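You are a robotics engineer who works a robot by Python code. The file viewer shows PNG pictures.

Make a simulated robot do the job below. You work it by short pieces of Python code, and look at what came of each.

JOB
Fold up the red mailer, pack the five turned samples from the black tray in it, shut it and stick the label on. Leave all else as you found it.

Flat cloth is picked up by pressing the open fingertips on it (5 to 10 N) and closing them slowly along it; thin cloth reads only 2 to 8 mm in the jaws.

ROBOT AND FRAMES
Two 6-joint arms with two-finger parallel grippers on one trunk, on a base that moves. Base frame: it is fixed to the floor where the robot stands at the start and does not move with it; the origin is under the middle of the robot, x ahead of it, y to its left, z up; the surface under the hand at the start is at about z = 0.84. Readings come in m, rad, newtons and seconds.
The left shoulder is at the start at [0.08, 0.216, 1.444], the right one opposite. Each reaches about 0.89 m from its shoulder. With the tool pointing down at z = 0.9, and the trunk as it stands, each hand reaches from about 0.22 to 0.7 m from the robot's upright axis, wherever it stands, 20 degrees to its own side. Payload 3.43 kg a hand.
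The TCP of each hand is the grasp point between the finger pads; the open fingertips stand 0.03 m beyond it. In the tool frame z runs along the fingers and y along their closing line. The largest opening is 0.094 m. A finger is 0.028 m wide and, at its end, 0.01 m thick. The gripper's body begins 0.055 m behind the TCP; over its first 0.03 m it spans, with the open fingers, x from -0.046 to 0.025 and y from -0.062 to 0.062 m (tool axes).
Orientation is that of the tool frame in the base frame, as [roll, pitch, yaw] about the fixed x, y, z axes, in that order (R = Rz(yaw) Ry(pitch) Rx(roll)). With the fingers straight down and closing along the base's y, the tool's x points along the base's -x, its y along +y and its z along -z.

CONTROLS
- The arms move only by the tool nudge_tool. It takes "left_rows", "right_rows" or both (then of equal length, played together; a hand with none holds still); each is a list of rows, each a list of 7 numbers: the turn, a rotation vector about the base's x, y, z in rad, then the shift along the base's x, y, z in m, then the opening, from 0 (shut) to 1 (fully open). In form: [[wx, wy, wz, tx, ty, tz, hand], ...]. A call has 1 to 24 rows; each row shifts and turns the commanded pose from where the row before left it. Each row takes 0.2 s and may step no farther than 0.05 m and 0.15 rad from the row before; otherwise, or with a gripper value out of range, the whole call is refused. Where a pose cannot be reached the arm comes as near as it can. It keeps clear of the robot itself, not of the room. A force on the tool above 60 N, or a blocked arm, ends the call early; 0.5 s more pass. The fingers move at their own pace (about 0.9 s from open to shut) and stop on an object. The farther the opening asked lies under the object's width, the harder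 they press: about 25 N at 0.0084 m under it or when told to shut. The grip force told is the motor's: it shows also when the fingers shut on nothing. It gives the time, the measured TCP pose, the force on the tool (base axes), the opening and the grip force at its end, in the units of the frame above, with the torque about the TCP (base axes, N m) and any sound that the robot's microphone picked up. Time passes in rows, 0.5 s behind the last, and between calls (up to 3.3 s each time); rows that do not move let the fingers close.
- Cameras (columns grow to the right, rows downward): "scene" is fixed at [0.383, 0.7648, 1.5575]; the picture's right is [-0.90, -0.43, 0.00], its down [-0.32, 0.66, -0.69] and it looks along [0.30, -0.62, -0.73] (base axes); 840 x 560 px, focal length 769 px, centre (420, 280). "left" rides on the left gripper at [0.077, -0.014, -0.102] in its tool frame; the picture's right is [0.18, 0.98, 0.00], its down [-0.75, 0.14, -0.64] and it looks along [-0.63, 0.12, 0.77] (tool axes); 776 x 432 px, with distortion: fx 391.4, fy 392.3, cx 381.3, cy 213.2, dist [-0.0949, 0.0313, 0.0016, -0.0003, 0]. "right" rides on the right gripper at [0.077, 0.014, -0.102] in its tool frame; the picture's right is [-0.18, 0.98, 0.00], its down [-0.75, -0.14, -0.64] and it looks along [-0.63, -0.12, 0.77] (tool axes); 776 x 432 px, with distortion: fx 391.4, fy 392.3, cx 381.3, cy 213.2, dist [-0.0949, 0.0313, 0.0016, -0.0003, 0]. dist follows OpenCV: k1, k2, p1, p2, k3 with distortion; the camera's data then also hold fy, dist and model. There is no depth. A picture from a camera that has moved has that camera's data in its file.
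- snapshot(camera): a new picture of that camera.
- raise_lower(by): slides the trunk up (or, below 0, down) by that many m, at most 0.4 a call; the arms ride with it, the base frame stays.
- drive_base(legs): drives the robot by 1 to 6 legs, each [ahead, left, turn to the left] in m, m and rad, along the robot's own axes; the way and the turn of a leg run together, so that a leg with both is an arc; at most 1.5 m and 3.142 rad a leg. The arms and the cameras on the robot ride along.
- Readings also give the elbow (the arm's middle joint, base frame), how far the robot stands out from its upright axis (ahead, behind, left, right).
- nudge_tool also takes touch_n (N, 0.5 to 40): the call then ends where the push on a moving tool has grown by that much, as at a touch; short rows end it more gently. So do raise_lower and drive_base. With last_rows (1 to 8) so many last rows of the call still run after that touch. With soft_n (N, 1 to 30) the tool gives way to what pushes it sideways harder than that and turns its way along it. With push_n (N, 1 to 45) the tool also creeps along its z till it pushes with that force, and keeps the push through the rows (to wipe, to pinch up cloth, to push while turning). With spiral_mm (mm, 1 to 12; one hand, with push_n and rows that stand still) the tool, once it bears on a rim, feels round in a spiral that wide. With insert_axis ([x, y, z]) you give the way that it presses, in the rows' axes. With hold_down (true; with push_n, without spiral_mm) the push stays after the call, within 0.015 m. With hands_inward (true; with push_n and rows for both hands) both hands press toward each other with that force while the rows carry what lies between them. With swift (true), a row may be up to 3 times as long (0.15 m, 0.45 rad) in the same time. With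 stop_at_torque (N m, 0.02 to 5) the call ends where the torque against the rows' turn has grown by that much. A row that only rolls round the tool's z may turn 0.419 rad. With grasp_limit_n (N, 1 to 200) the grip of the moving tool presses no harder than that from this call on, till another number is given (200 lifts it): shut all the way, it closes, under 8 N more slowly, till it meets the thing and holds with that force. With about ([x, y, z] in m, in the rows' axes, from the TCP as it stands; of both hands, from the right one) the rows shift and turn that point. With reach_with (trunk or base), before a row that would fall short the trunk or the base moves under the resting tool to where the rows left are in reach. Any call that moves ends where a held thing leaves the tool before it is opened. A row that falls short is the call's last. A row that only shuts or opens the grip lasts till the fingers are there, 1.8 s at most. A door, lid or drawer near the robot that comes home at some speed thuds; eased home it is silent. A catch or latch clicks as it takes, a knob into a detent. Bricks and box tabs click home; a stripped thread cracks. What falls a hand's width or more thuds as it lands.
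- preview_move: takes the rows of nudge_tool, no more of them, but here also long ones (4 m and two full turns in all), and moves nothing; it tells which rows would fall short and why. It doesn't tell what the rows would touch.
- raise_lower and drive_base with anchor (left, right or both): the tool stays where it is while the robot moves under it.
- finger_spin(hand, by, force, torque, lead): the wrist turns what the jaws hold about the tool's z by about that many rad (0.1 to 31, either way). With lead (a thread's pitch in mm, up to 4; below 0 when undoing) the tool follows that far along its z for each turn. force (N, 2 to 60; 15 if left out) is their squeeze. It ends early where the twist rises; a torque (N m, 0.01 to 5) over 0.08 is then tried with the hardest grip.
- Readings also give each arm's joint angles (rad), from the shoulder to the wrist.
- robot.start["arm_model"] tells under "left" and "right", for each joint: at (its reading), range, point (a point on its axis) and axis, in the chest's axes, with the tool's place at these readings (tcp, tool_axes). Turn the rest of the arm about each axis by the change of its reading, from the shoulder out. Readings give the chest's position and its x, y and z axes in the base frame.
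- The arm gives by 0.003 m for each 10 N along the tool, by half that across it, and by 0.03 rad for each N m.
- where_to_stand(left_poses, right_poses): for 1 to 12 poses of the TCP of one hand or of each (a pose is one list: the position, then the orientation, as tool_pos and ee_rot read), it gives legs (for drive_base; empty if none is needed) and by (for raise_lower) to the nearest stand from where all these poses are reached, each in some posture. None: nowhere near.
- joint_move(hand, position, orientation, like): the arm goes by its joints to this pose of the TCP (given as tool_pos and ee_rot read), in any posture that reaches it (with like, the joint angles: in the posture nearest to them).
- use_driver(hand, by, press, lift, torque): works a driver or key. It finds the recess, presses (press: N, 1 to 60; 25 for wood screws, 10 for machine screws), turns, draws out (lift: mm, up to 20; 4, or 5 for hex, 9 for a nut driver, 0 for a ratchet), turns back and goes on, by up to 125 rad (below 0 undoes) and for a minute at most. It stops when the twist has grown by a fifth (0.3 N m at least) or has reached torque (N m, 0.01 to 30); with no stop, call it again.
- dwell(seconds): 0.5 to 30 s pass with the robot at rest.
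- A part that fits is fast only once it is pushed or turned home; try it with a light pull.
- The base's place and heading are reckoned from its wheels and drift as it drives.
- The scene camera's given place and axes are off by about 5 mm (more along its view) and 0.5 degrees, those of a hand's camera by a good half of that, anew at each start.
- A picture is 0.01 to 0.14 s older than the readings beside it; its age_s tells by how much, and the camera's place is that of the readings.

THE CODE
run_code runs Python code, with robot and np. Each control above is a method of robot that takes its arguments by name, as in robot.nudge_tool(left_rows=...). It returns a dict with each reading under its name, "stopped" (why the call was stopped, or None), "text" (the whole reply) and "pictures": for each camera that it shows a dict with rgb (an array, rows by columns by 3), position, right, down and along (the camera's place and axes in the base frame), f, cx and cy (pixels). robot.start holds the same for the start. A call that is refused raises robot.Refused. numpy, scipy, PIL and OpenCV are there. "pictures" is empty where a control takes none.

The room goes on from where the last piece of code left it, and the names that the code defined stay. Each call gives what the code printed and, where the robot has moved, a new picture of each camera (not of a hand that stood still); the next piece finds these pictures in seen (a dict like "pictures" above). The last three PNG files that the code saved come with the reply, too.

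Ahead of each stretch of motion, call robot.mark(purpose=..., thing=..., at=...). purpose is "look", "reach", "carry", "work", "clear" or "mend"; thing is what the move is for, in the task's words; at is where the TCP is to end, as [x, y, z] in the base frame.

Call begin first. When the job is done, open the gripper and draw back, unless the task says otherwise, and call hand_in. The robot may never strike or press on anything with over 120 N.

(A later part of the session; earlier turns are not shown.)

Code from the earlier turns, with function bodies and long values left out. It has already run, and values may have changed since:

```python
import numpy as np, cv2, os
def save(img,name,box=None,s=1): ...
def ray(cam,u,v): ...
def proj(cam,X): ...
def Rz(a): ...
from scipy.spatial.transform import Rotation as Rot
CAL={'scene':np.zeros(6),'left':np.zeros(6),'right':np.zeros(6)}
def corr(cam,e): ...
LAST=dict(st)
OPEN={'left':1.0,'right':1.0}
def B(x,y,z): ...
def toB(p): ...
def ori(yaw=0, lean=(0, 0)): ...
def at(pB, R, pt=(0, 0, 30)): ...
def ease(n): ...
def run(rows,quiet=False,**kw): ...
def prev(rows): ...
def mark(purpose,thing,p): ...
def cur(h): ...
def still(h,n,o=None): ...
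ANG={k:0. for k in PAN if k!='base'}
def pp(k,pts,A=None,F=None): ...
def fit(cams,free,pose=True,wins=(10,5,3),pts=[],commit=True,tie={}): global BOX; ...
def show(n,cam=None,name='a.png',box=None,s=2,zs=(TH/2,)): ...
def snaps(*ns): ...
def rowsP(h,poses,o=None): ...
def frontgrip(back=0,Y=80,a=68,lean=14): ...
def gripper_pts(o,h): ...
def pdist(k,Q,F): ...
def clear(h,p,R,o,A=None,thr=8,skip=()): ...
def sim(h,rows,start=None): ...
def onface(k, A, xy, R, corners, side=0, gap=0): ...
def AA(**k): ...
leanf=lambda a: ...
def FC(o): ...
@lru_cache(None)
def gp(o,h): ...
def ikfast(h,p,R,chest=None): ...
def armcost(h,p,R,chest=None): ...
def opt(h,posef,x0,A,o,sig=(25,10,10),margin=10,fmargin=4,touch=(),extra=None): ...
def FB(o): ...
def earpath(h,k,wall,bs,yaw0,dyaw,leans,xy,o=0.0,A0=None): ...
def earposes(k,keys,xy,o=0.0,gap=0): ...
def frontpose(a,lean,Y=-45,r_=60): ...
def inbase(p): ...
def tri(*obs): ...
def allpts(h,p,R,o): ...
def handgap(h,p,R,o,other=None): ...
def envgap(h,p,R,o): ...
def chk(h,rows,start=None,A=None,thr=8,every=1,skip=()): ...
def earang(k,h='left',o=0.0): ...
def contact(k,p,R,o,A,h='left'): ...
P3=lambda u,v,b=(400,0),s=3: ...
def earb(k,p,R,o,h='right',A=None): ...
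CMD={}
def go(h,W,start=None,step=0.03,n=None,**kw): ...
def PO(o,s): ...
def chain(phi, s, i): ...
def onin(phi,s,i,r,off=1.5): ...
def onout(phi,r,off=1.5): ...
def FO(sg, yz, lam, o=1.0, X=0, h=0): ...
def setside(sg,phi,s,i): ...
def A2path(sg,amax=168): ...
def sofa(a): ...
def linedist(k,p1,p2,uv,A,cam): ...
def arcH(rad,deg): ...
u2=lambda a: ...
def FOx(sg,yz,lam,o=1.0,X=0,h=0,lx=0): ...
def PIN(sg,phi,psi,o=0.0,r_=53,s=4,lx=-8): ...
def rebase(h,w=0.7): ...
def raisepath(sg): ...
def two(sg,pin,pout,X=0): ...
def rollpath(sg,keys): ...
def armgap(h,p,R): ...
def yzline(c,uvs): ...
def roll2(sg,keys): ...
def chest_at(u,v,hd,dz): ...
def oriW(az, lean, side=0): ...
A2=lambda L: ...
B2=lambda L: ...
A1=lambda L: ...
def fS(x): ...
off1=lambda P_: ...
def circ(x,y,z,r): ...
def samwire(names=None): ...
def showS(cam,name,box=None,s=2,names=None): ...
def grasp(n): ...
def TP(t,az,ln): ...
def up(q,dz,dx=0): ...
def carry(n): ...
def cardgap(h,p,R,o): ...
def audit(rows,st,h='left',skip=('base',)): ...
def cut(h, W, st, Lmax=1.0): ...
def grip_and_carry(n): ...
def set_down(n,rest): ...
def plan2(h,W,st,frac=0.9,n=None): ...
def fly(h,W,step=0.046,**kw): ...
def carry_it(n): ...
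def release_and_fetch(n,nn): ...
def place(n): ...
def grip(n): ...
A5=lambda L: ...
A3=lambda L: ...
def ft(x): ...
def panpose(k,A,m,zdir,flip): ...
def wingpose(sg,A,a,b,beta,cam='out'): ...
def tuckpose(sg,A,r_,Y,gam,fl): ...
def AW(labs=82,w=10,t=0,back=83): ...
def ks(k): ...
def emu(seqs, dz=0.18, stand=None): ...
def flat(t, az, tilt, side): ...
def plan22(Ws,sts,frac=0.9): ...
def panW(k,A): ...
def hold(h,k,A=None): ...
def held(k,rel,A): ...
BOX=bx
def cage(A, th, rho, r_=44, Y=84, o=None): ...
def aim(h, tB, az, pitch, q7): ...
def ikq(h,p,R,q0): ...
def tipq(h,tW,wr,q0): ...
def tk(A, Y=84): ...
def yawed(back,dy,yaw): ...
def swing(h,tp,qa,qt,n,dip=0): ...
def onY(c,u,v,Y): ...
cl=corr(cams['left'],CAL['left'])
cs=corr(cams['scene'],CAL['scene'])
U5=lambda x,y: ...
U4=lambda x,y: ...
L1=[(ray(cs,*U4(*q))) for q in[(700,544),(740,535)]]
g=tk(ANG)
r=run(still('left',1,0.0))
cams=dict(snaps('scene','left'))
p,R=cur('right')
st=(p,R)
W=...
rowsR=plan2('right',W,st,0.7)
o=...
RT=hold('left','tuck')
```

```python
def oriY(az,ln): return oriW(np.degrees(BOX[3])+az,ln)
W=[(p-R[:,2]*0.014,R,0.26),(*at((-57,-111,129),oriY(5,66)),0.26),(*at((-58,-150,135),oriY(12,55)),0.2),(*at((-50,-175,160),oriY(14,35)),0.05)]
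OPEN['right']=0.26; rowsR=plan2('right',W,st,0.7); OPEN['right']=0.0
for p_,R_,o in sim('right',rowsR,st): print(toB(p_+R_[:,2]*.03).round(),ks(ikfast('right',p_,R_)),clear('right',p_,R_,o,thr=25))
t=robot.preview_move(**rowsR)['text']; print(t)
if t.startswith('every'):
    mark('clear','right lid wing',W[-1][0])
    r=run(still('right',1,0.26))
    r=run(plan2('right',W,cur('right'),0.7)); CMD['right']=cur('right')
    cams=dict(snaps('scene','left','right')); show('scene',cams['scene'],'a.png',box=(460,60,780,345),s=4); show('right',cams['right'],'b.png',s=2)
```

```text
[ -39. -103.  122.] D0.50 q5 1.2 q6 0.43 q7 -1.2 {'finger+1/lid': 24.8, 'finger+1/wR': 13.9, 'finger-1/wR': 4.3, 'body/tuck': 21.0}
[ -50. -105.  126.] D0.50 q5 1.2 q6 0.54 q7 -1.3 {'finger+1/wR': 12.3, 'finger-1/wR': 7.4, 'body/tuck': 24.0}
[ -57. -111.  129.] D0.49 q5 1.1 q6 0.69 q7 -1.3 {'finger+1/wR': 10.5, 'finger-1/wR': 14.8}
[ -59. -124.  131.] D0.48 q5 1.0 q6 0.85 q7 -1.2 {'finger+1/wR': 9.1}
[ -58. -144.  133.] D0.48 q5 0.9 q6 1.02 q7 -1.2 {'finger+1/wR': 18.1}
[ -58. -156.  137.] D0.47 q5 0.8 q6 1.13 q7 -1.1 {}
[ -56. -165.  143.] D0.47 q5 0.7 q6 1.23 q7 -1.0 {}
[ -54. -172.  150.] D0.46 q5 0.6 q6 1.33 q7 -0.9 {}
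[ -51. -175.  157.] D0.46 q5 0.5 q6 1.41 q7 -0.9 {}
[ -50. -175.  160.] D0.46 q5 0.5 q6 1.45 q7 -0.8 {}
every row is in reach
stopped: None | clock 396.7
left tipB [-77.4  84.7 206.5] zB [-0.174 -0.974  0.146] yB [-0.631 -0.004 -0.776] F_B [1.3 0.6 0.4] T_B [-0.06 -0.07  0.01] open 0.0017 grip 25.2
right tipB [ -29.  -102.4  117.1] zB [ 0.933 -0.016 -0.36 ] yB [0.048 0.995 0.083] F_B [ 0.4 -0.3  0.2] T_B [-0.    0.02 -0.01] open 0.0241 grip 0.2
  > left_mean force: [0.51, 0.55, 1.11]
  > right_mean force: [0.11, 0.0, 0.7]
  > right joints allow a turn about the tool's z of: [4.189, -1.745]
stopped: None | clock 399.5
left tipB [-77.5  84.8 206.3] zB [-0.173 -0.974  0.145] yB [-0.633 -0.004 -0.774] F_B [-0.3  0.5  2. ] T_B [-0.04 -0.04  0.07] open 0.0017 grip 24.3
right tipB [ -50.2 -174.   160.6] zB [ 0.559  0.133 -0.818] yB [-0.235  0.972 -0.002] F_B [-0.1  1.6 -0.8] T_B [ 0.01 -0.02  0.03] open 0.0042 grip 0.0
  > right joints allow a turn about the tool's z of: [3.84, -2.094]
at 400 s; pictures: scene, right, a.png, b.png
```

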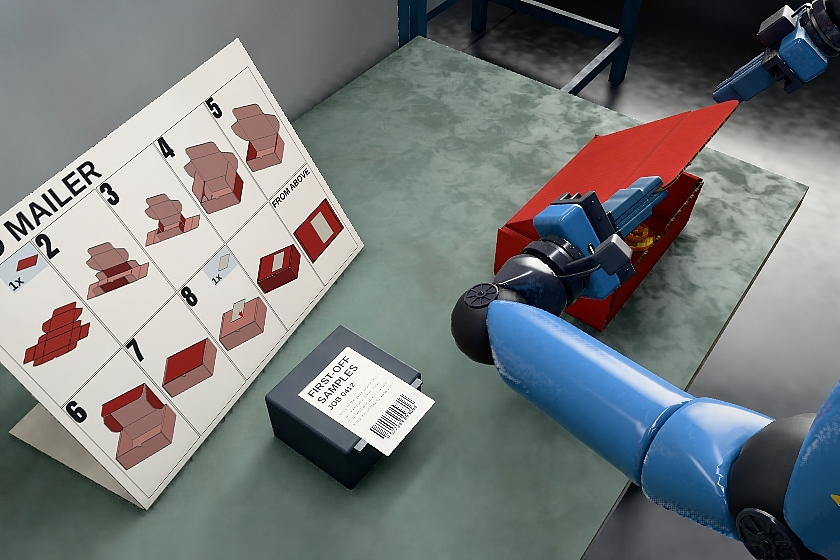

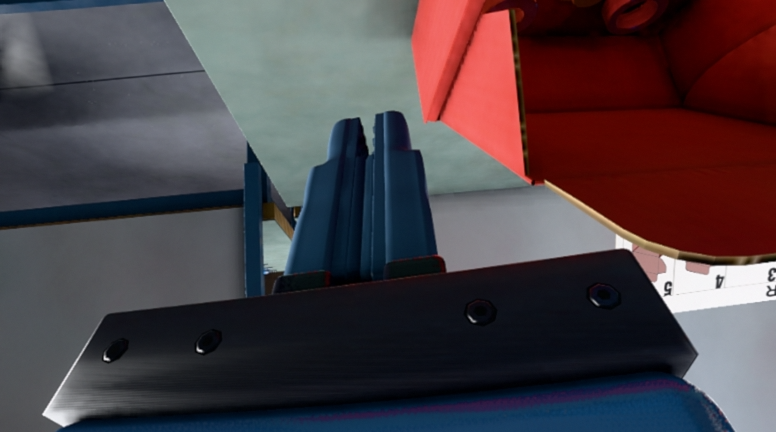

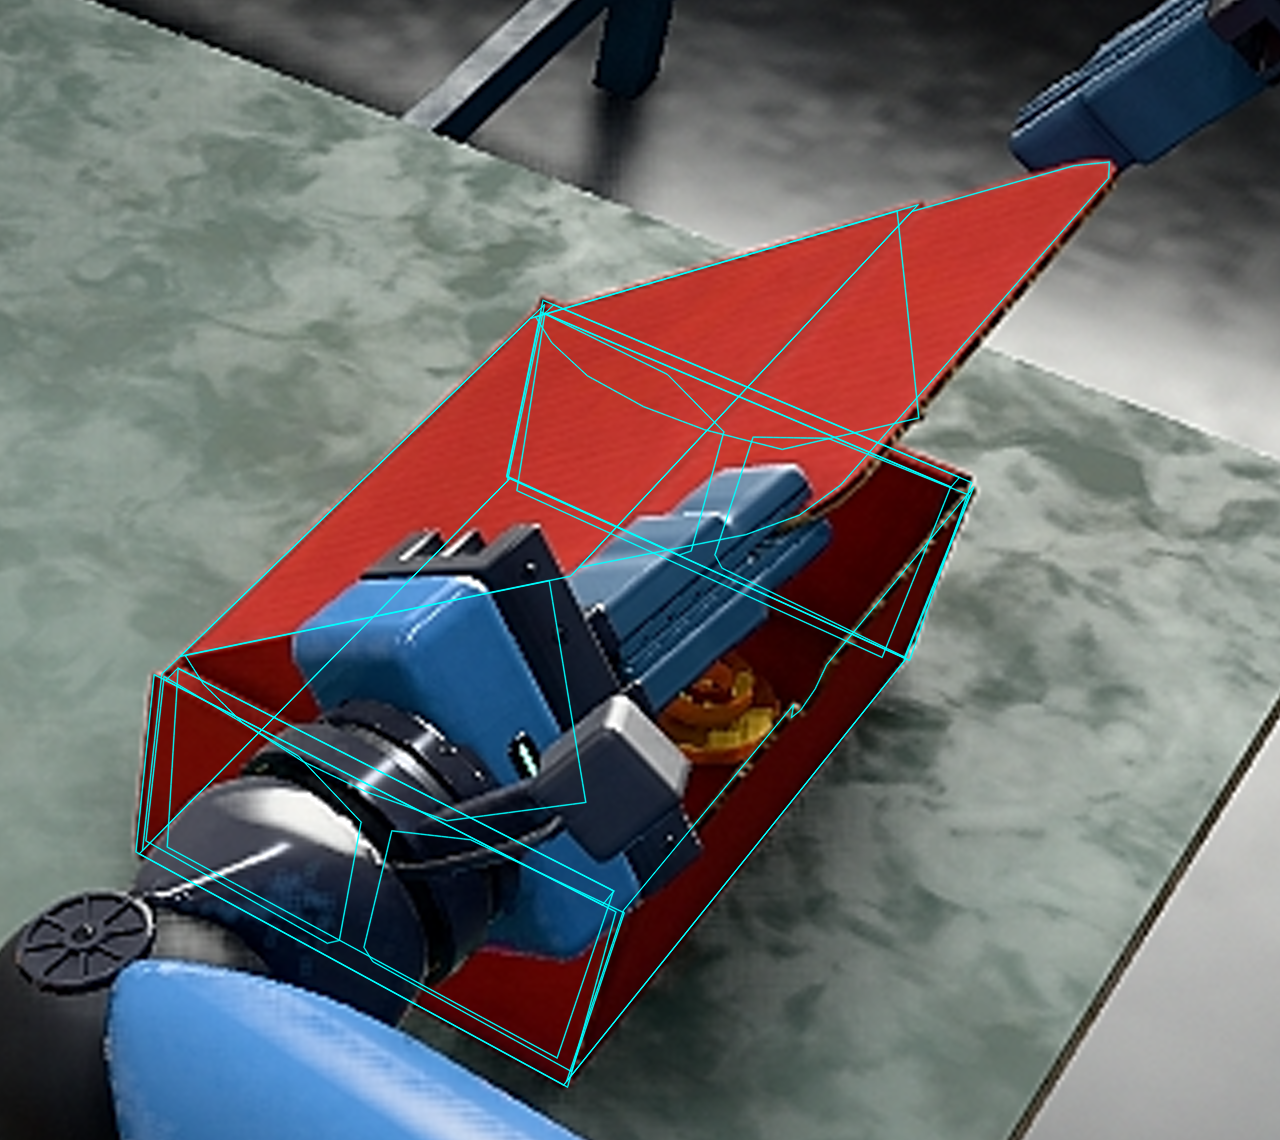

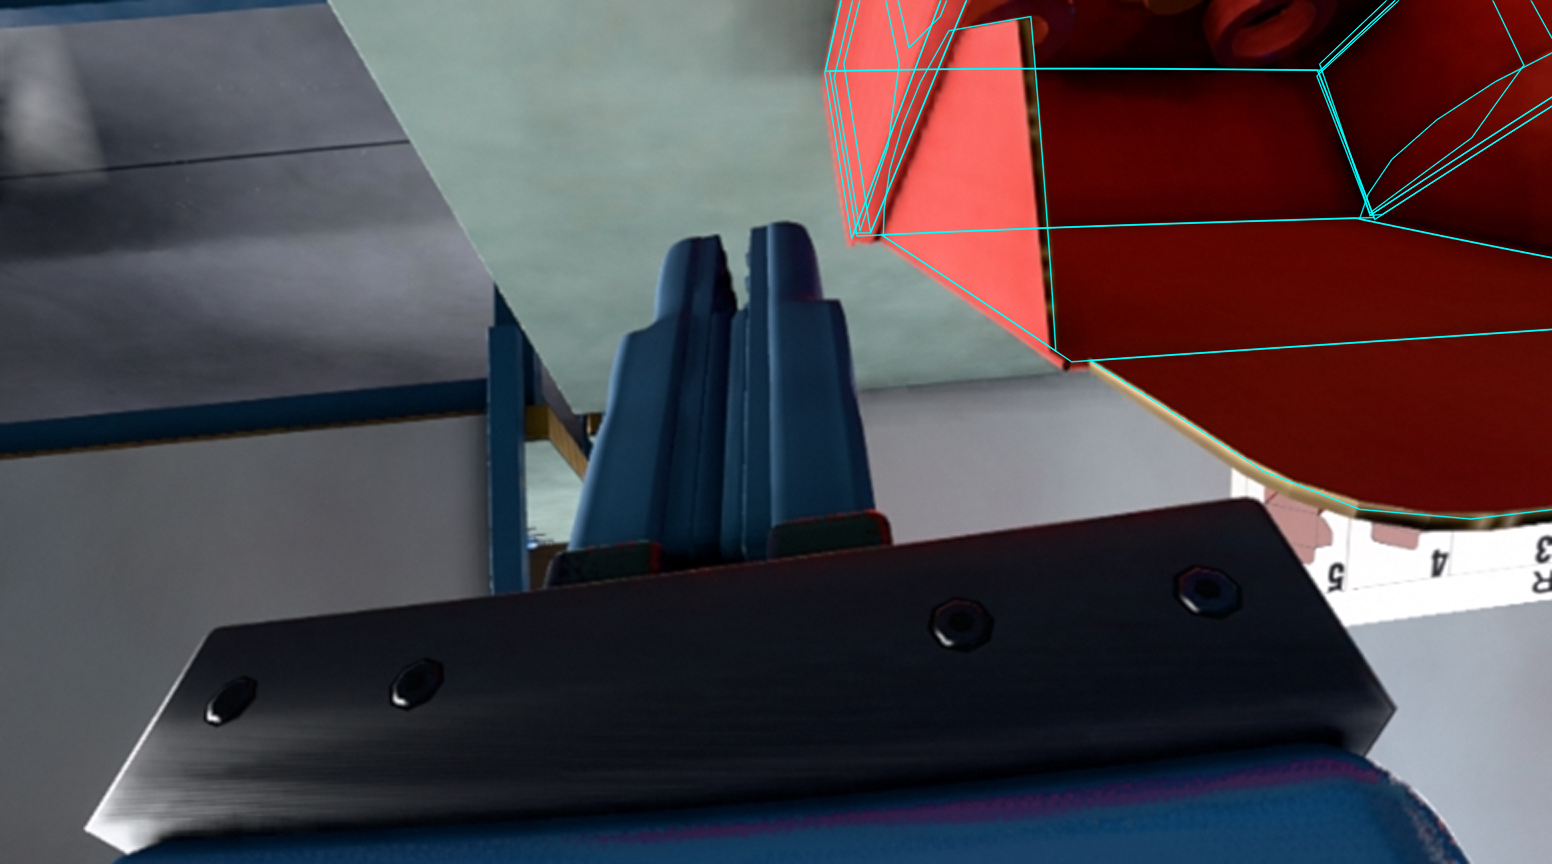

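```python
RT=hold('left','tuck'); A0=dict(ANG); e=ease(17); l0=A0['back']+A0['lid']
def AT(l,t,bk): return AA(back=bk,lid=l-bk,tuck=t)
As=[AT(l0+(148-l0)*t**1.5,A0['tuck']+(101-A0['tuck'])*t,A0['back']+(86-A0['back'])*t) for t in e]
rows=rowsP('left',[held('tuck',RT,A) for A in As],o=0.0); print(max(np.linalg.norm(w[:3]) for w in rows['left_rows']))
t=robot.preview_move(**rows)['text']; print(t)
if t.startswith('every'):
    mark('work','tuck flap of the red mailer',held('tuck',RT,As[-1])[0])
    r=run(rows); ANG.update(As[-1]); print((Rz(BOX[3]).T@(cur('left')[0]-held('tuck',RT,ANG)[0])*1000).round(1))
    cams=dict(snaps('scene','left','right')); show('scene',cams['scene'],'a.png',box=(460,90,740,345),s=4); show('right',cams['right'],'b.png',box=(380,0,776,260),s=4); show('left',cams['left'],'c.png',s=2)
```

```text
0.12801916824047113
every row is in reach
stopped: None | clock 403.3
left tipB [-63.9  83.  111.5] zB [-0.087 -0.973 -0.213] yB [ 0.93  -0.003 -0.367] F_B [-2.5  0.6  0.3] T_B [ 0.26  0.14 -0.01] open 0.0021 grip 24.8
right tipB [ -50.  -173.4  160.6] zB [ 0.561  0.134 -0.817] yB [-0.235  0.972 -0.002] F_B [-0.8 -0.4  0. ] T_B [-0.04 -0.01  0.03] open 0.0042 grip 0.1
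  > left joints allow a turn about the tool's z of: [1.396, -4.363]
[-1.8 -1.8 -0.1]
at 403 s; pictures: scene, left, a.png, b.png, c.png
```

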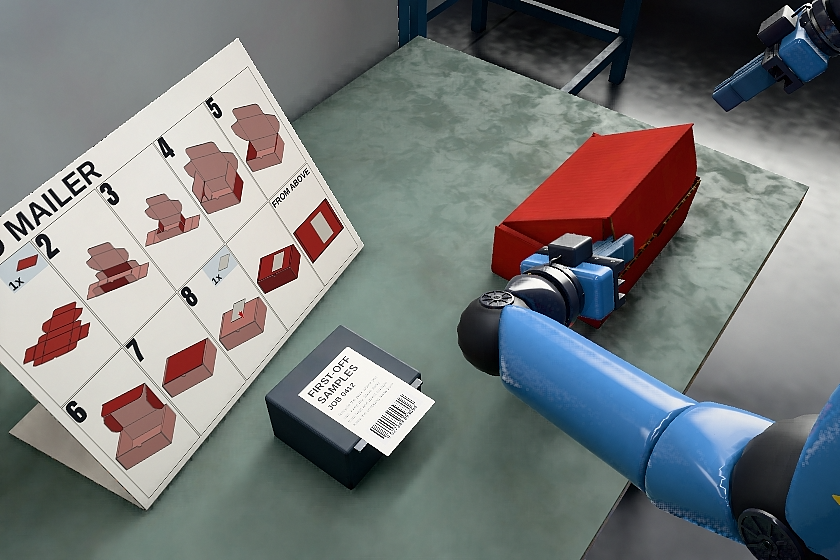

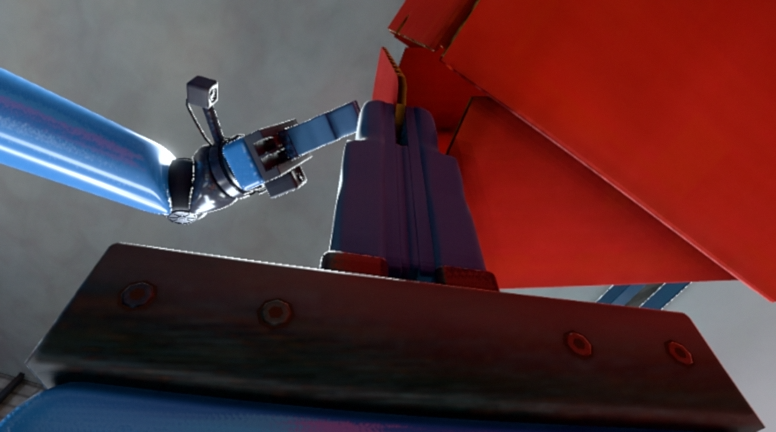

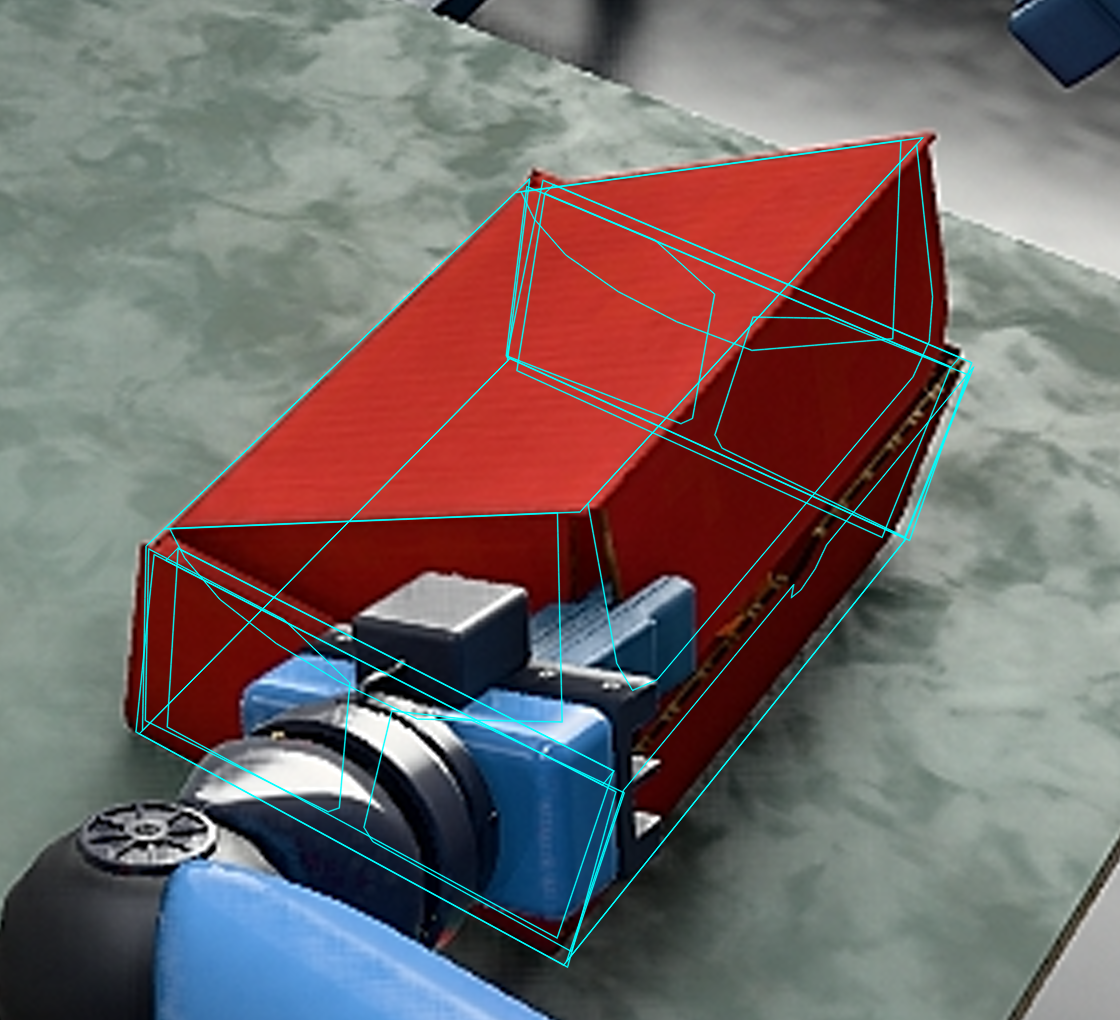

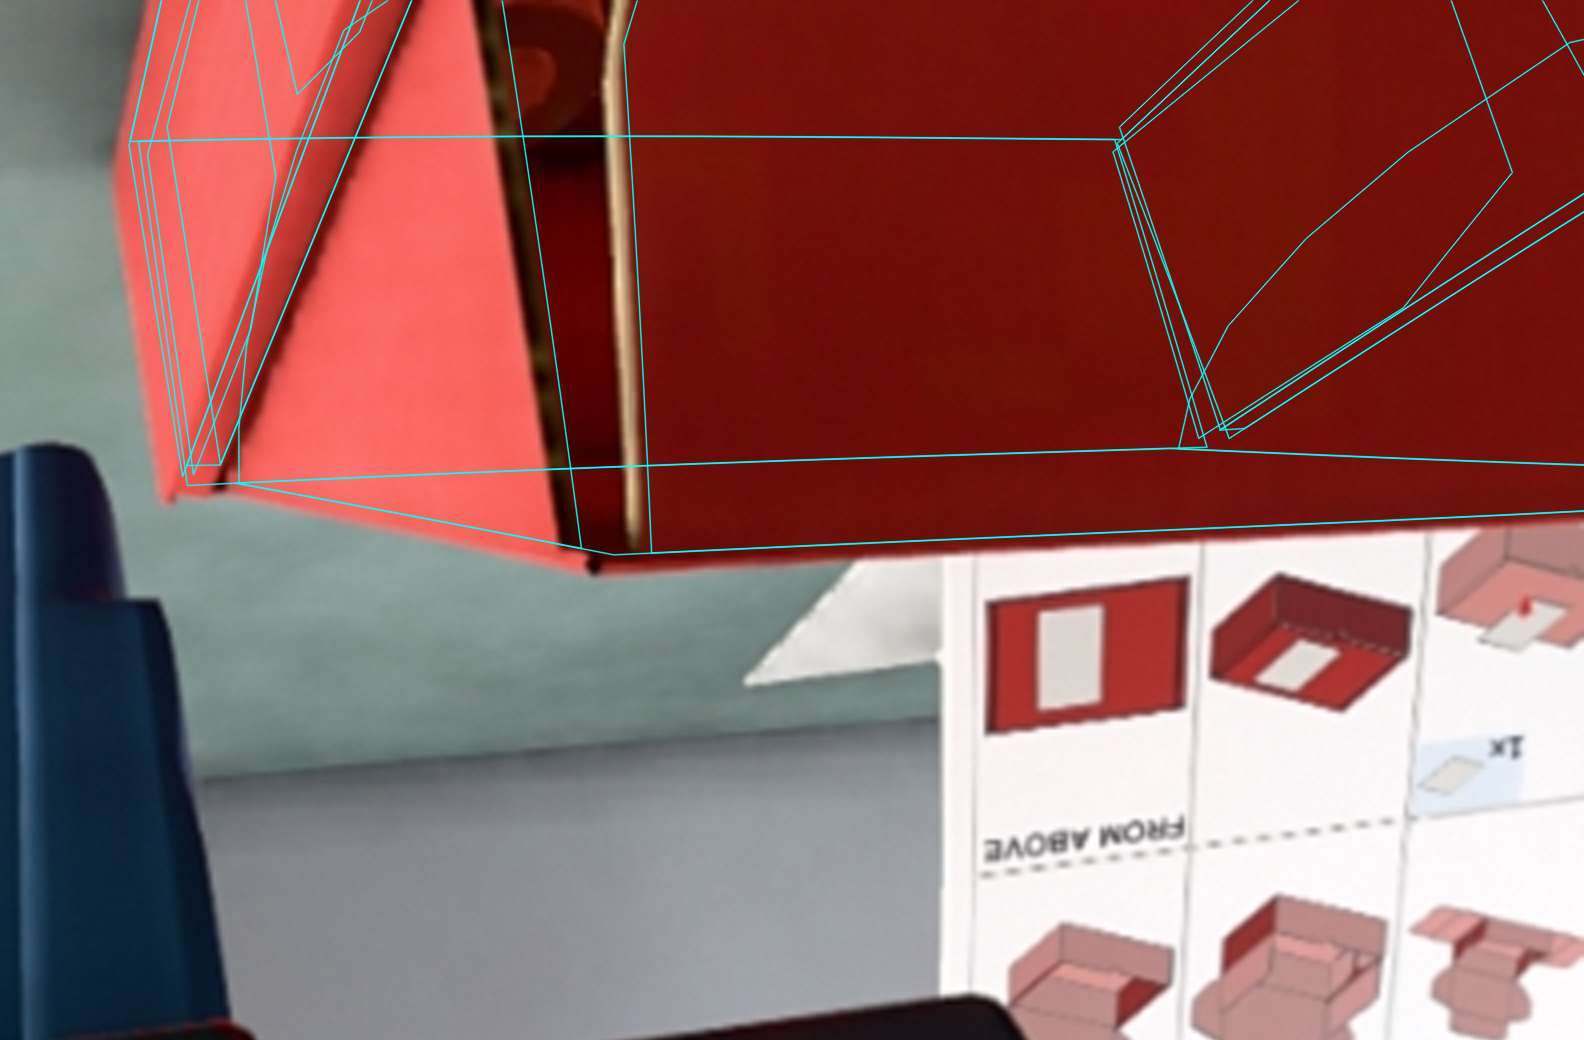

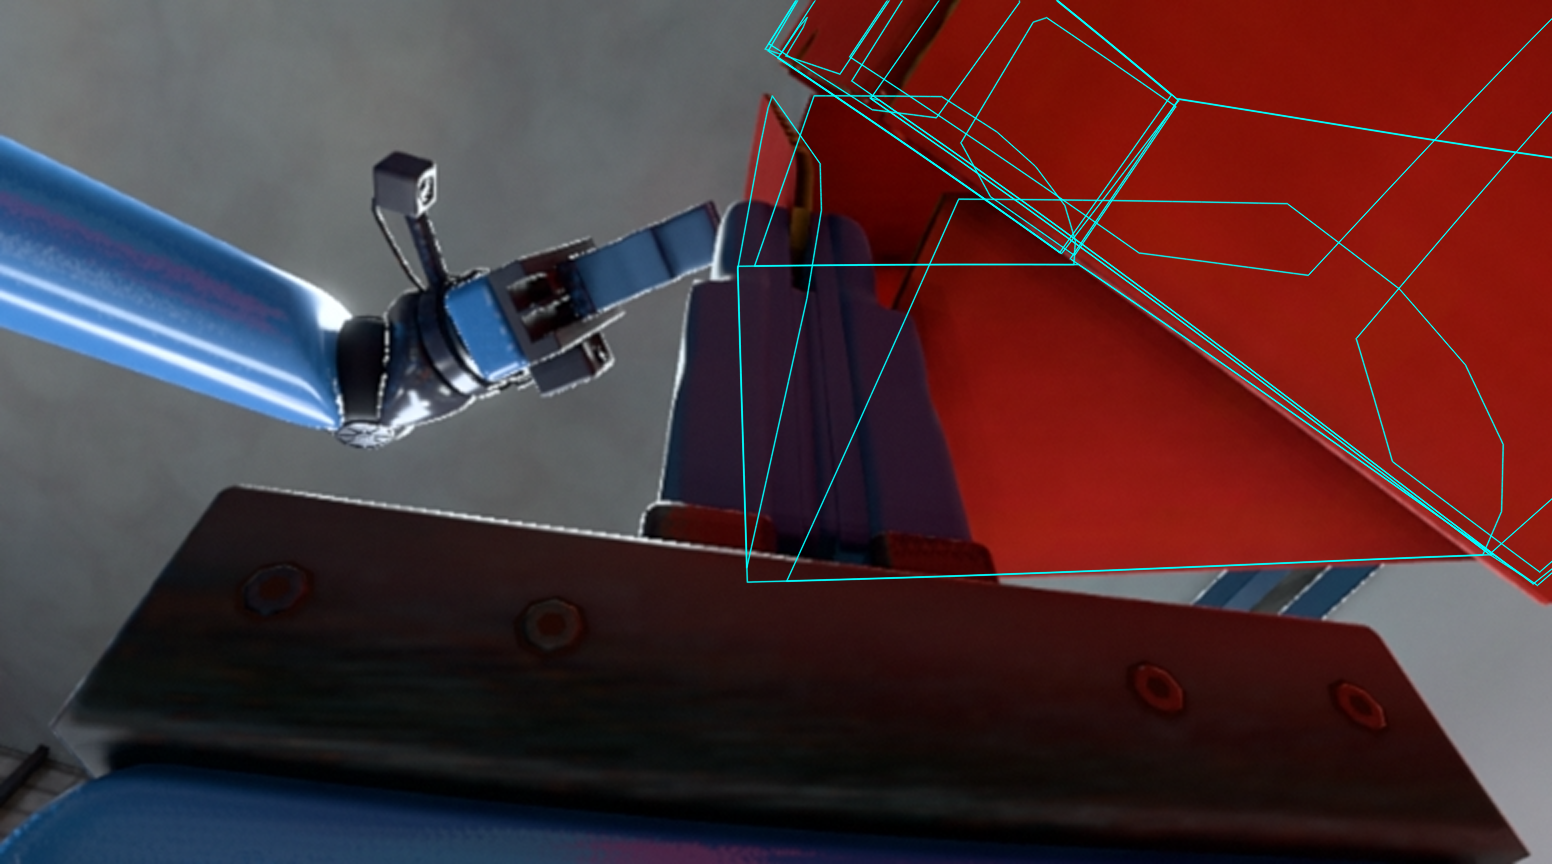

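```python
BOX[:3]=B(4,-1.5,0); ANG.update(back=90.5,lid=148-90.5,tuck=100)
A,bx=fit([('scene',cams['scene']),('left',cams['left']),('right',cams['right'])],['back','lid','tuck'],wins=(3,2,1.5),commit=True)
print('edge',pp('tuck',[(375.3,0,0),(375.3,0,3)]).round(1),'wall',pp('front',[(-154.9,50,3),(-154.9,50,0)]).round(1))
show('scene',cams['scene'],'a.png',box=(600,110,720,300),s=7); show('left',cams['left'],'b.png',box=(340,0,520,130),s=8)
save(255*(cams['left']['rgb']/255.)**0.65,'c.png',box=(340,0,520,130),s=8)
```

```text
obs [{'base': 39, 'front': 45, 'back': 48, 'lid': 69, 'tuck': 11, 'beL': 14, 'oL': 24, 'feR': 11, 'wR': 25, 'oR': 15, 'sR': 1}, {'front': 11, 'tuck': 8, 'wL': 12, 'sL': 1, 'feR': 3, 'wR': 2, 'oR': 1, 'iR': 2}, {'base': 7, 'lid': 12, 'tuck': 20, 'wR': 27, 'oR': 21}] rms 1.34
box moved [1.4 0.2 0. ] -0.11 {'back': 90.3, 'lid': 57.0, 'tuck': 99.3}
edge [[-79.1   0.   95.5]
 [-76.4   0.   94.3]] wall [[-77.9  50.   79.7]
 [-80.9  50.   79.6]]
at 403 s; pictures: a.png, b.png, c.png
```

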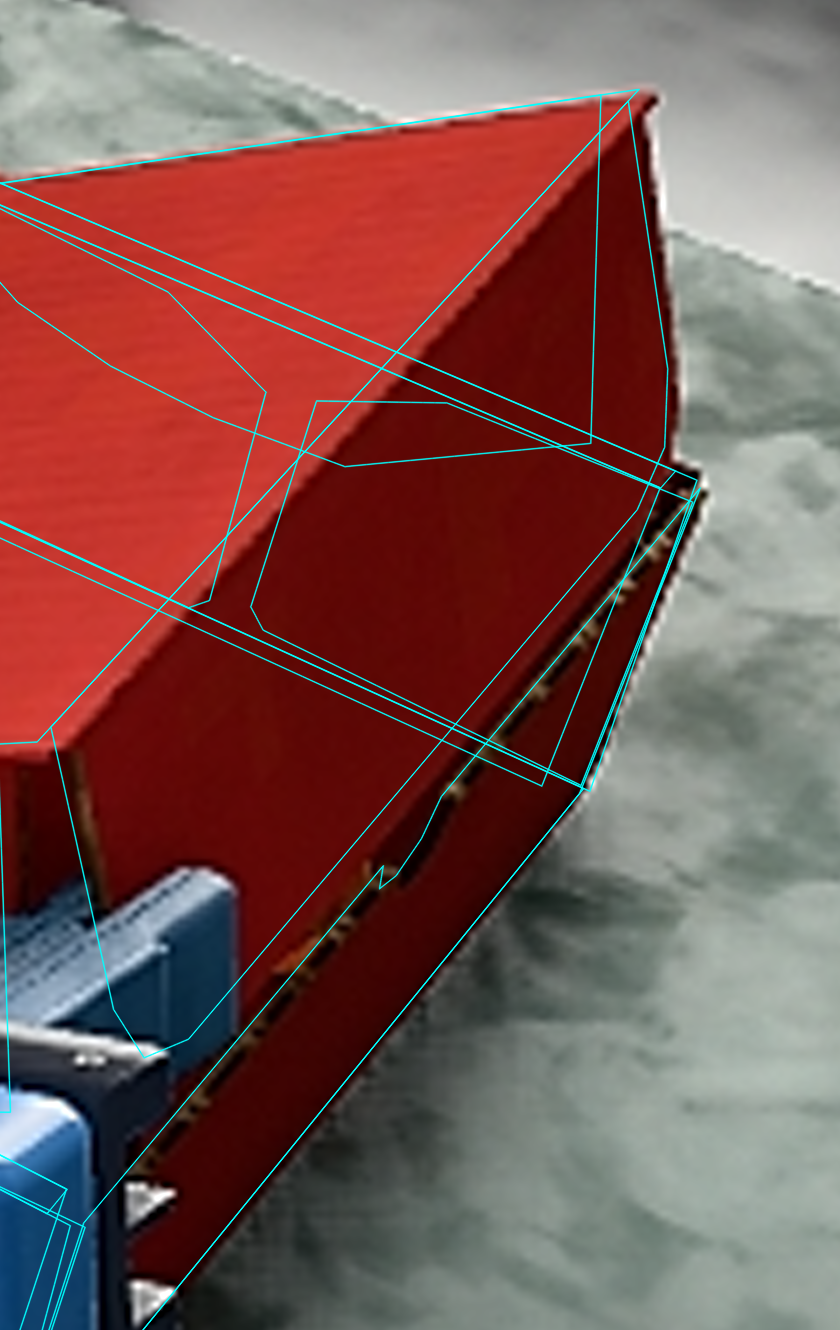

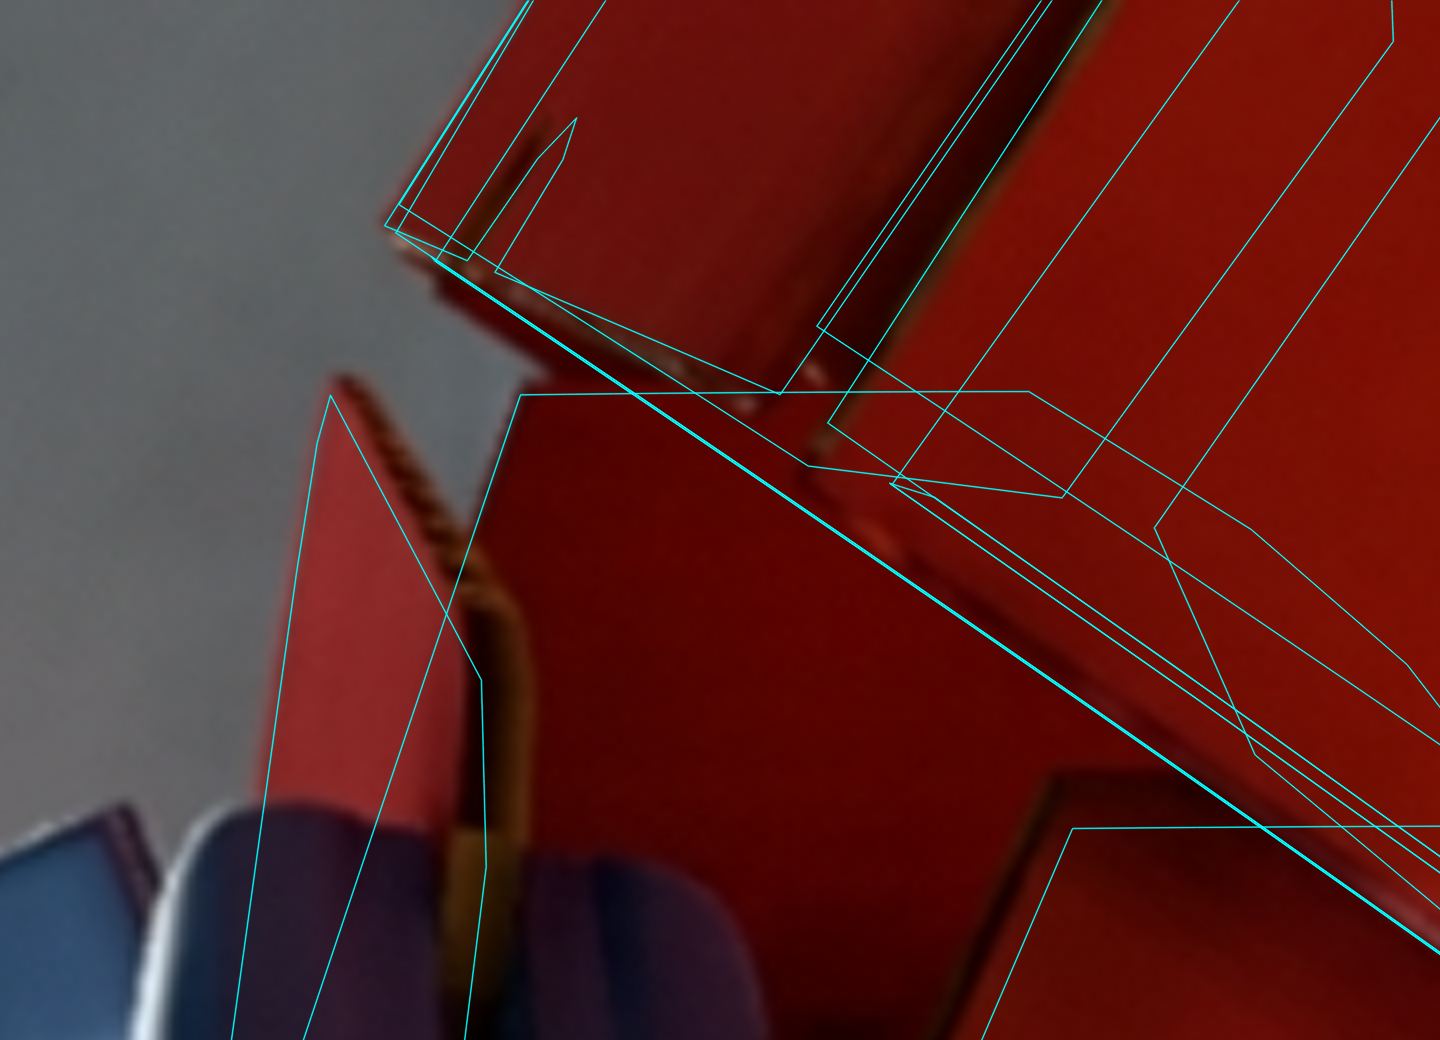

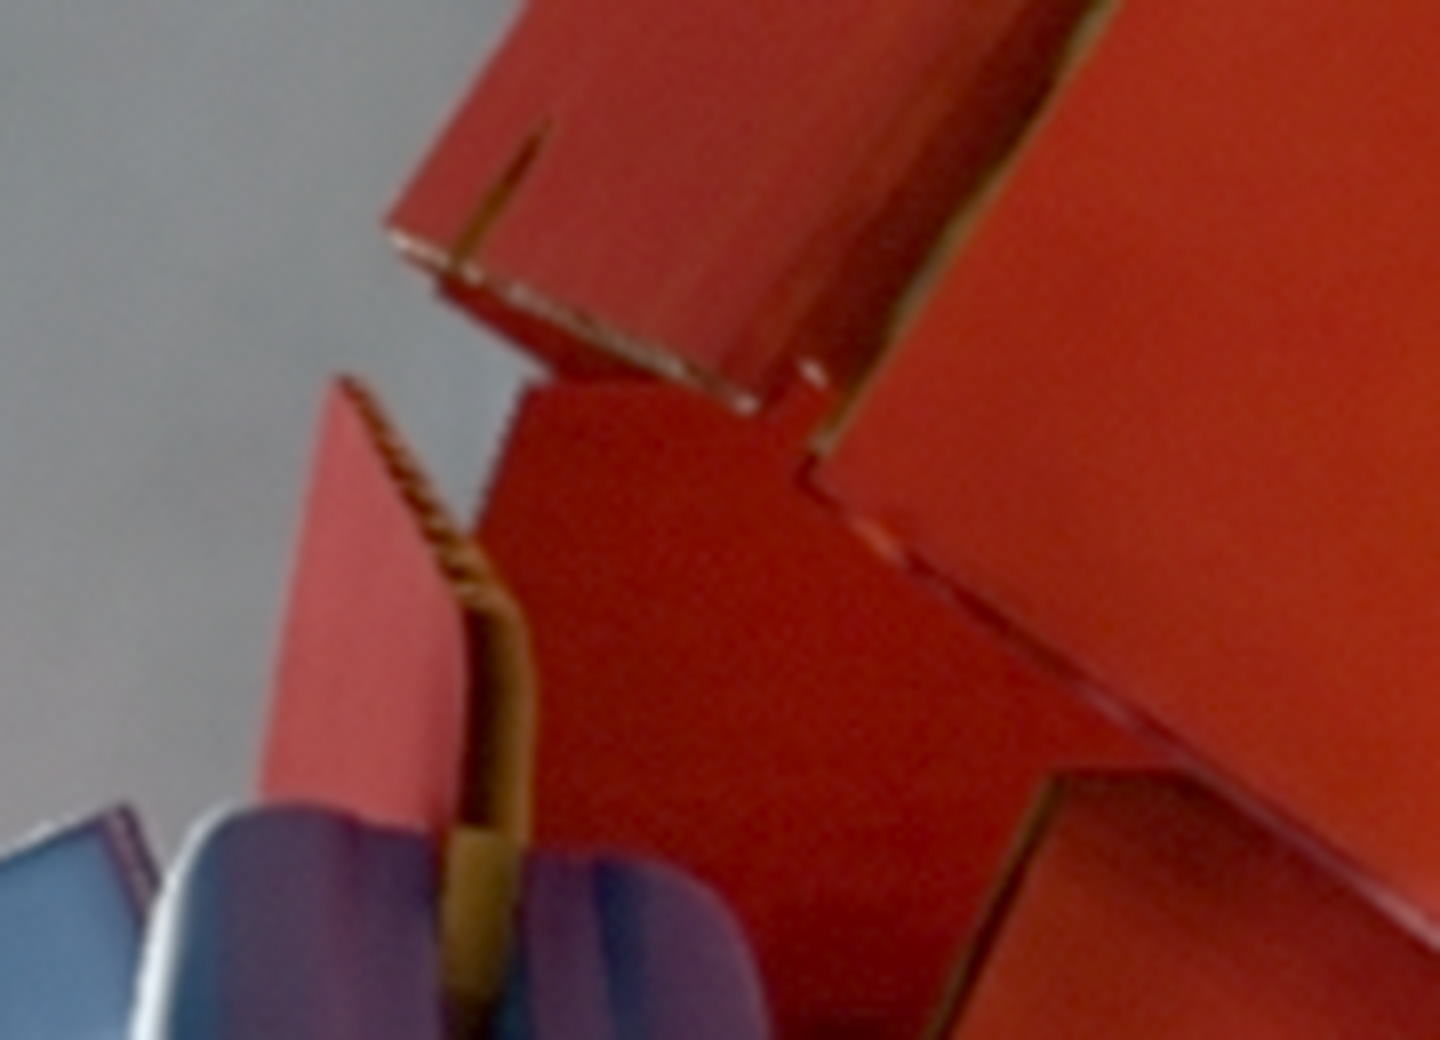

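```python
RT=hold('left','tuck'); A0=dict(ANG); e=ease(4); l0=A0['back']+A0['lid']
As=[AT(l0+(150.6-l0)*t,A0['tuck']+(104.5-A0['tuck'])*t,A0['back']) for t in e]
print('edge',pp('tuck',[(375.3,0,0),(375.3,0,3)],As[-1]).round(1))
mark('work','tuck flap of the red mailer',held('tuck',RT,As[-1])[0])
r=run(rowsP('left',[held('tuck',RT,A) for A in As],o=0.0)); ANG.update(As[-1]); print((Rz(BOX[3]).T@(cur('left')[0]-held('tuck',RT,ANG)[0])*1000).round(1))
cams=dict(snaps('scene','left','right'))
save(255*(cams['scene']['rgb']/255.)**0.65,'a.png',box=(600,110,720,300),s=7); show('left',cams['left'],'b.png',box=(340,0,520,130),s=8)
save(255*(cams['left']['rgb']/255.)**0.65,'c.png',box=(340,0,520,130),s=8)
```

```text
edge [[-73.7   0.   84.6]
 [-70.8   0.   83.8]]
stopped: None | clock 404.4
left tipB [-65.6  83.6 102.2] zB [-0.054 -0.973 -0.225] yB [ 0.972  0.    -0.235] F_B [-0.6  1.1  0.9] T_B [ 0.15  0.46 -0.05] open 0.0021 grip 25.1
right tipB [ -55.1 -172.3  160.6] zB [ 0.561  0.135 -0.817] yB [-0.236  0.972 -0.002] F_B [-0.   0.2 -0.2] T_B [-0.01 -0.    0.  ] open 0.0042 grip 0.2
  > left joints allow a turn about the tool's z of: [1.222, -4.538]
[ 0.9 -0.6  0.4]
at 404 s; pictures: scene, left, a.png, b.png, c.png
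```

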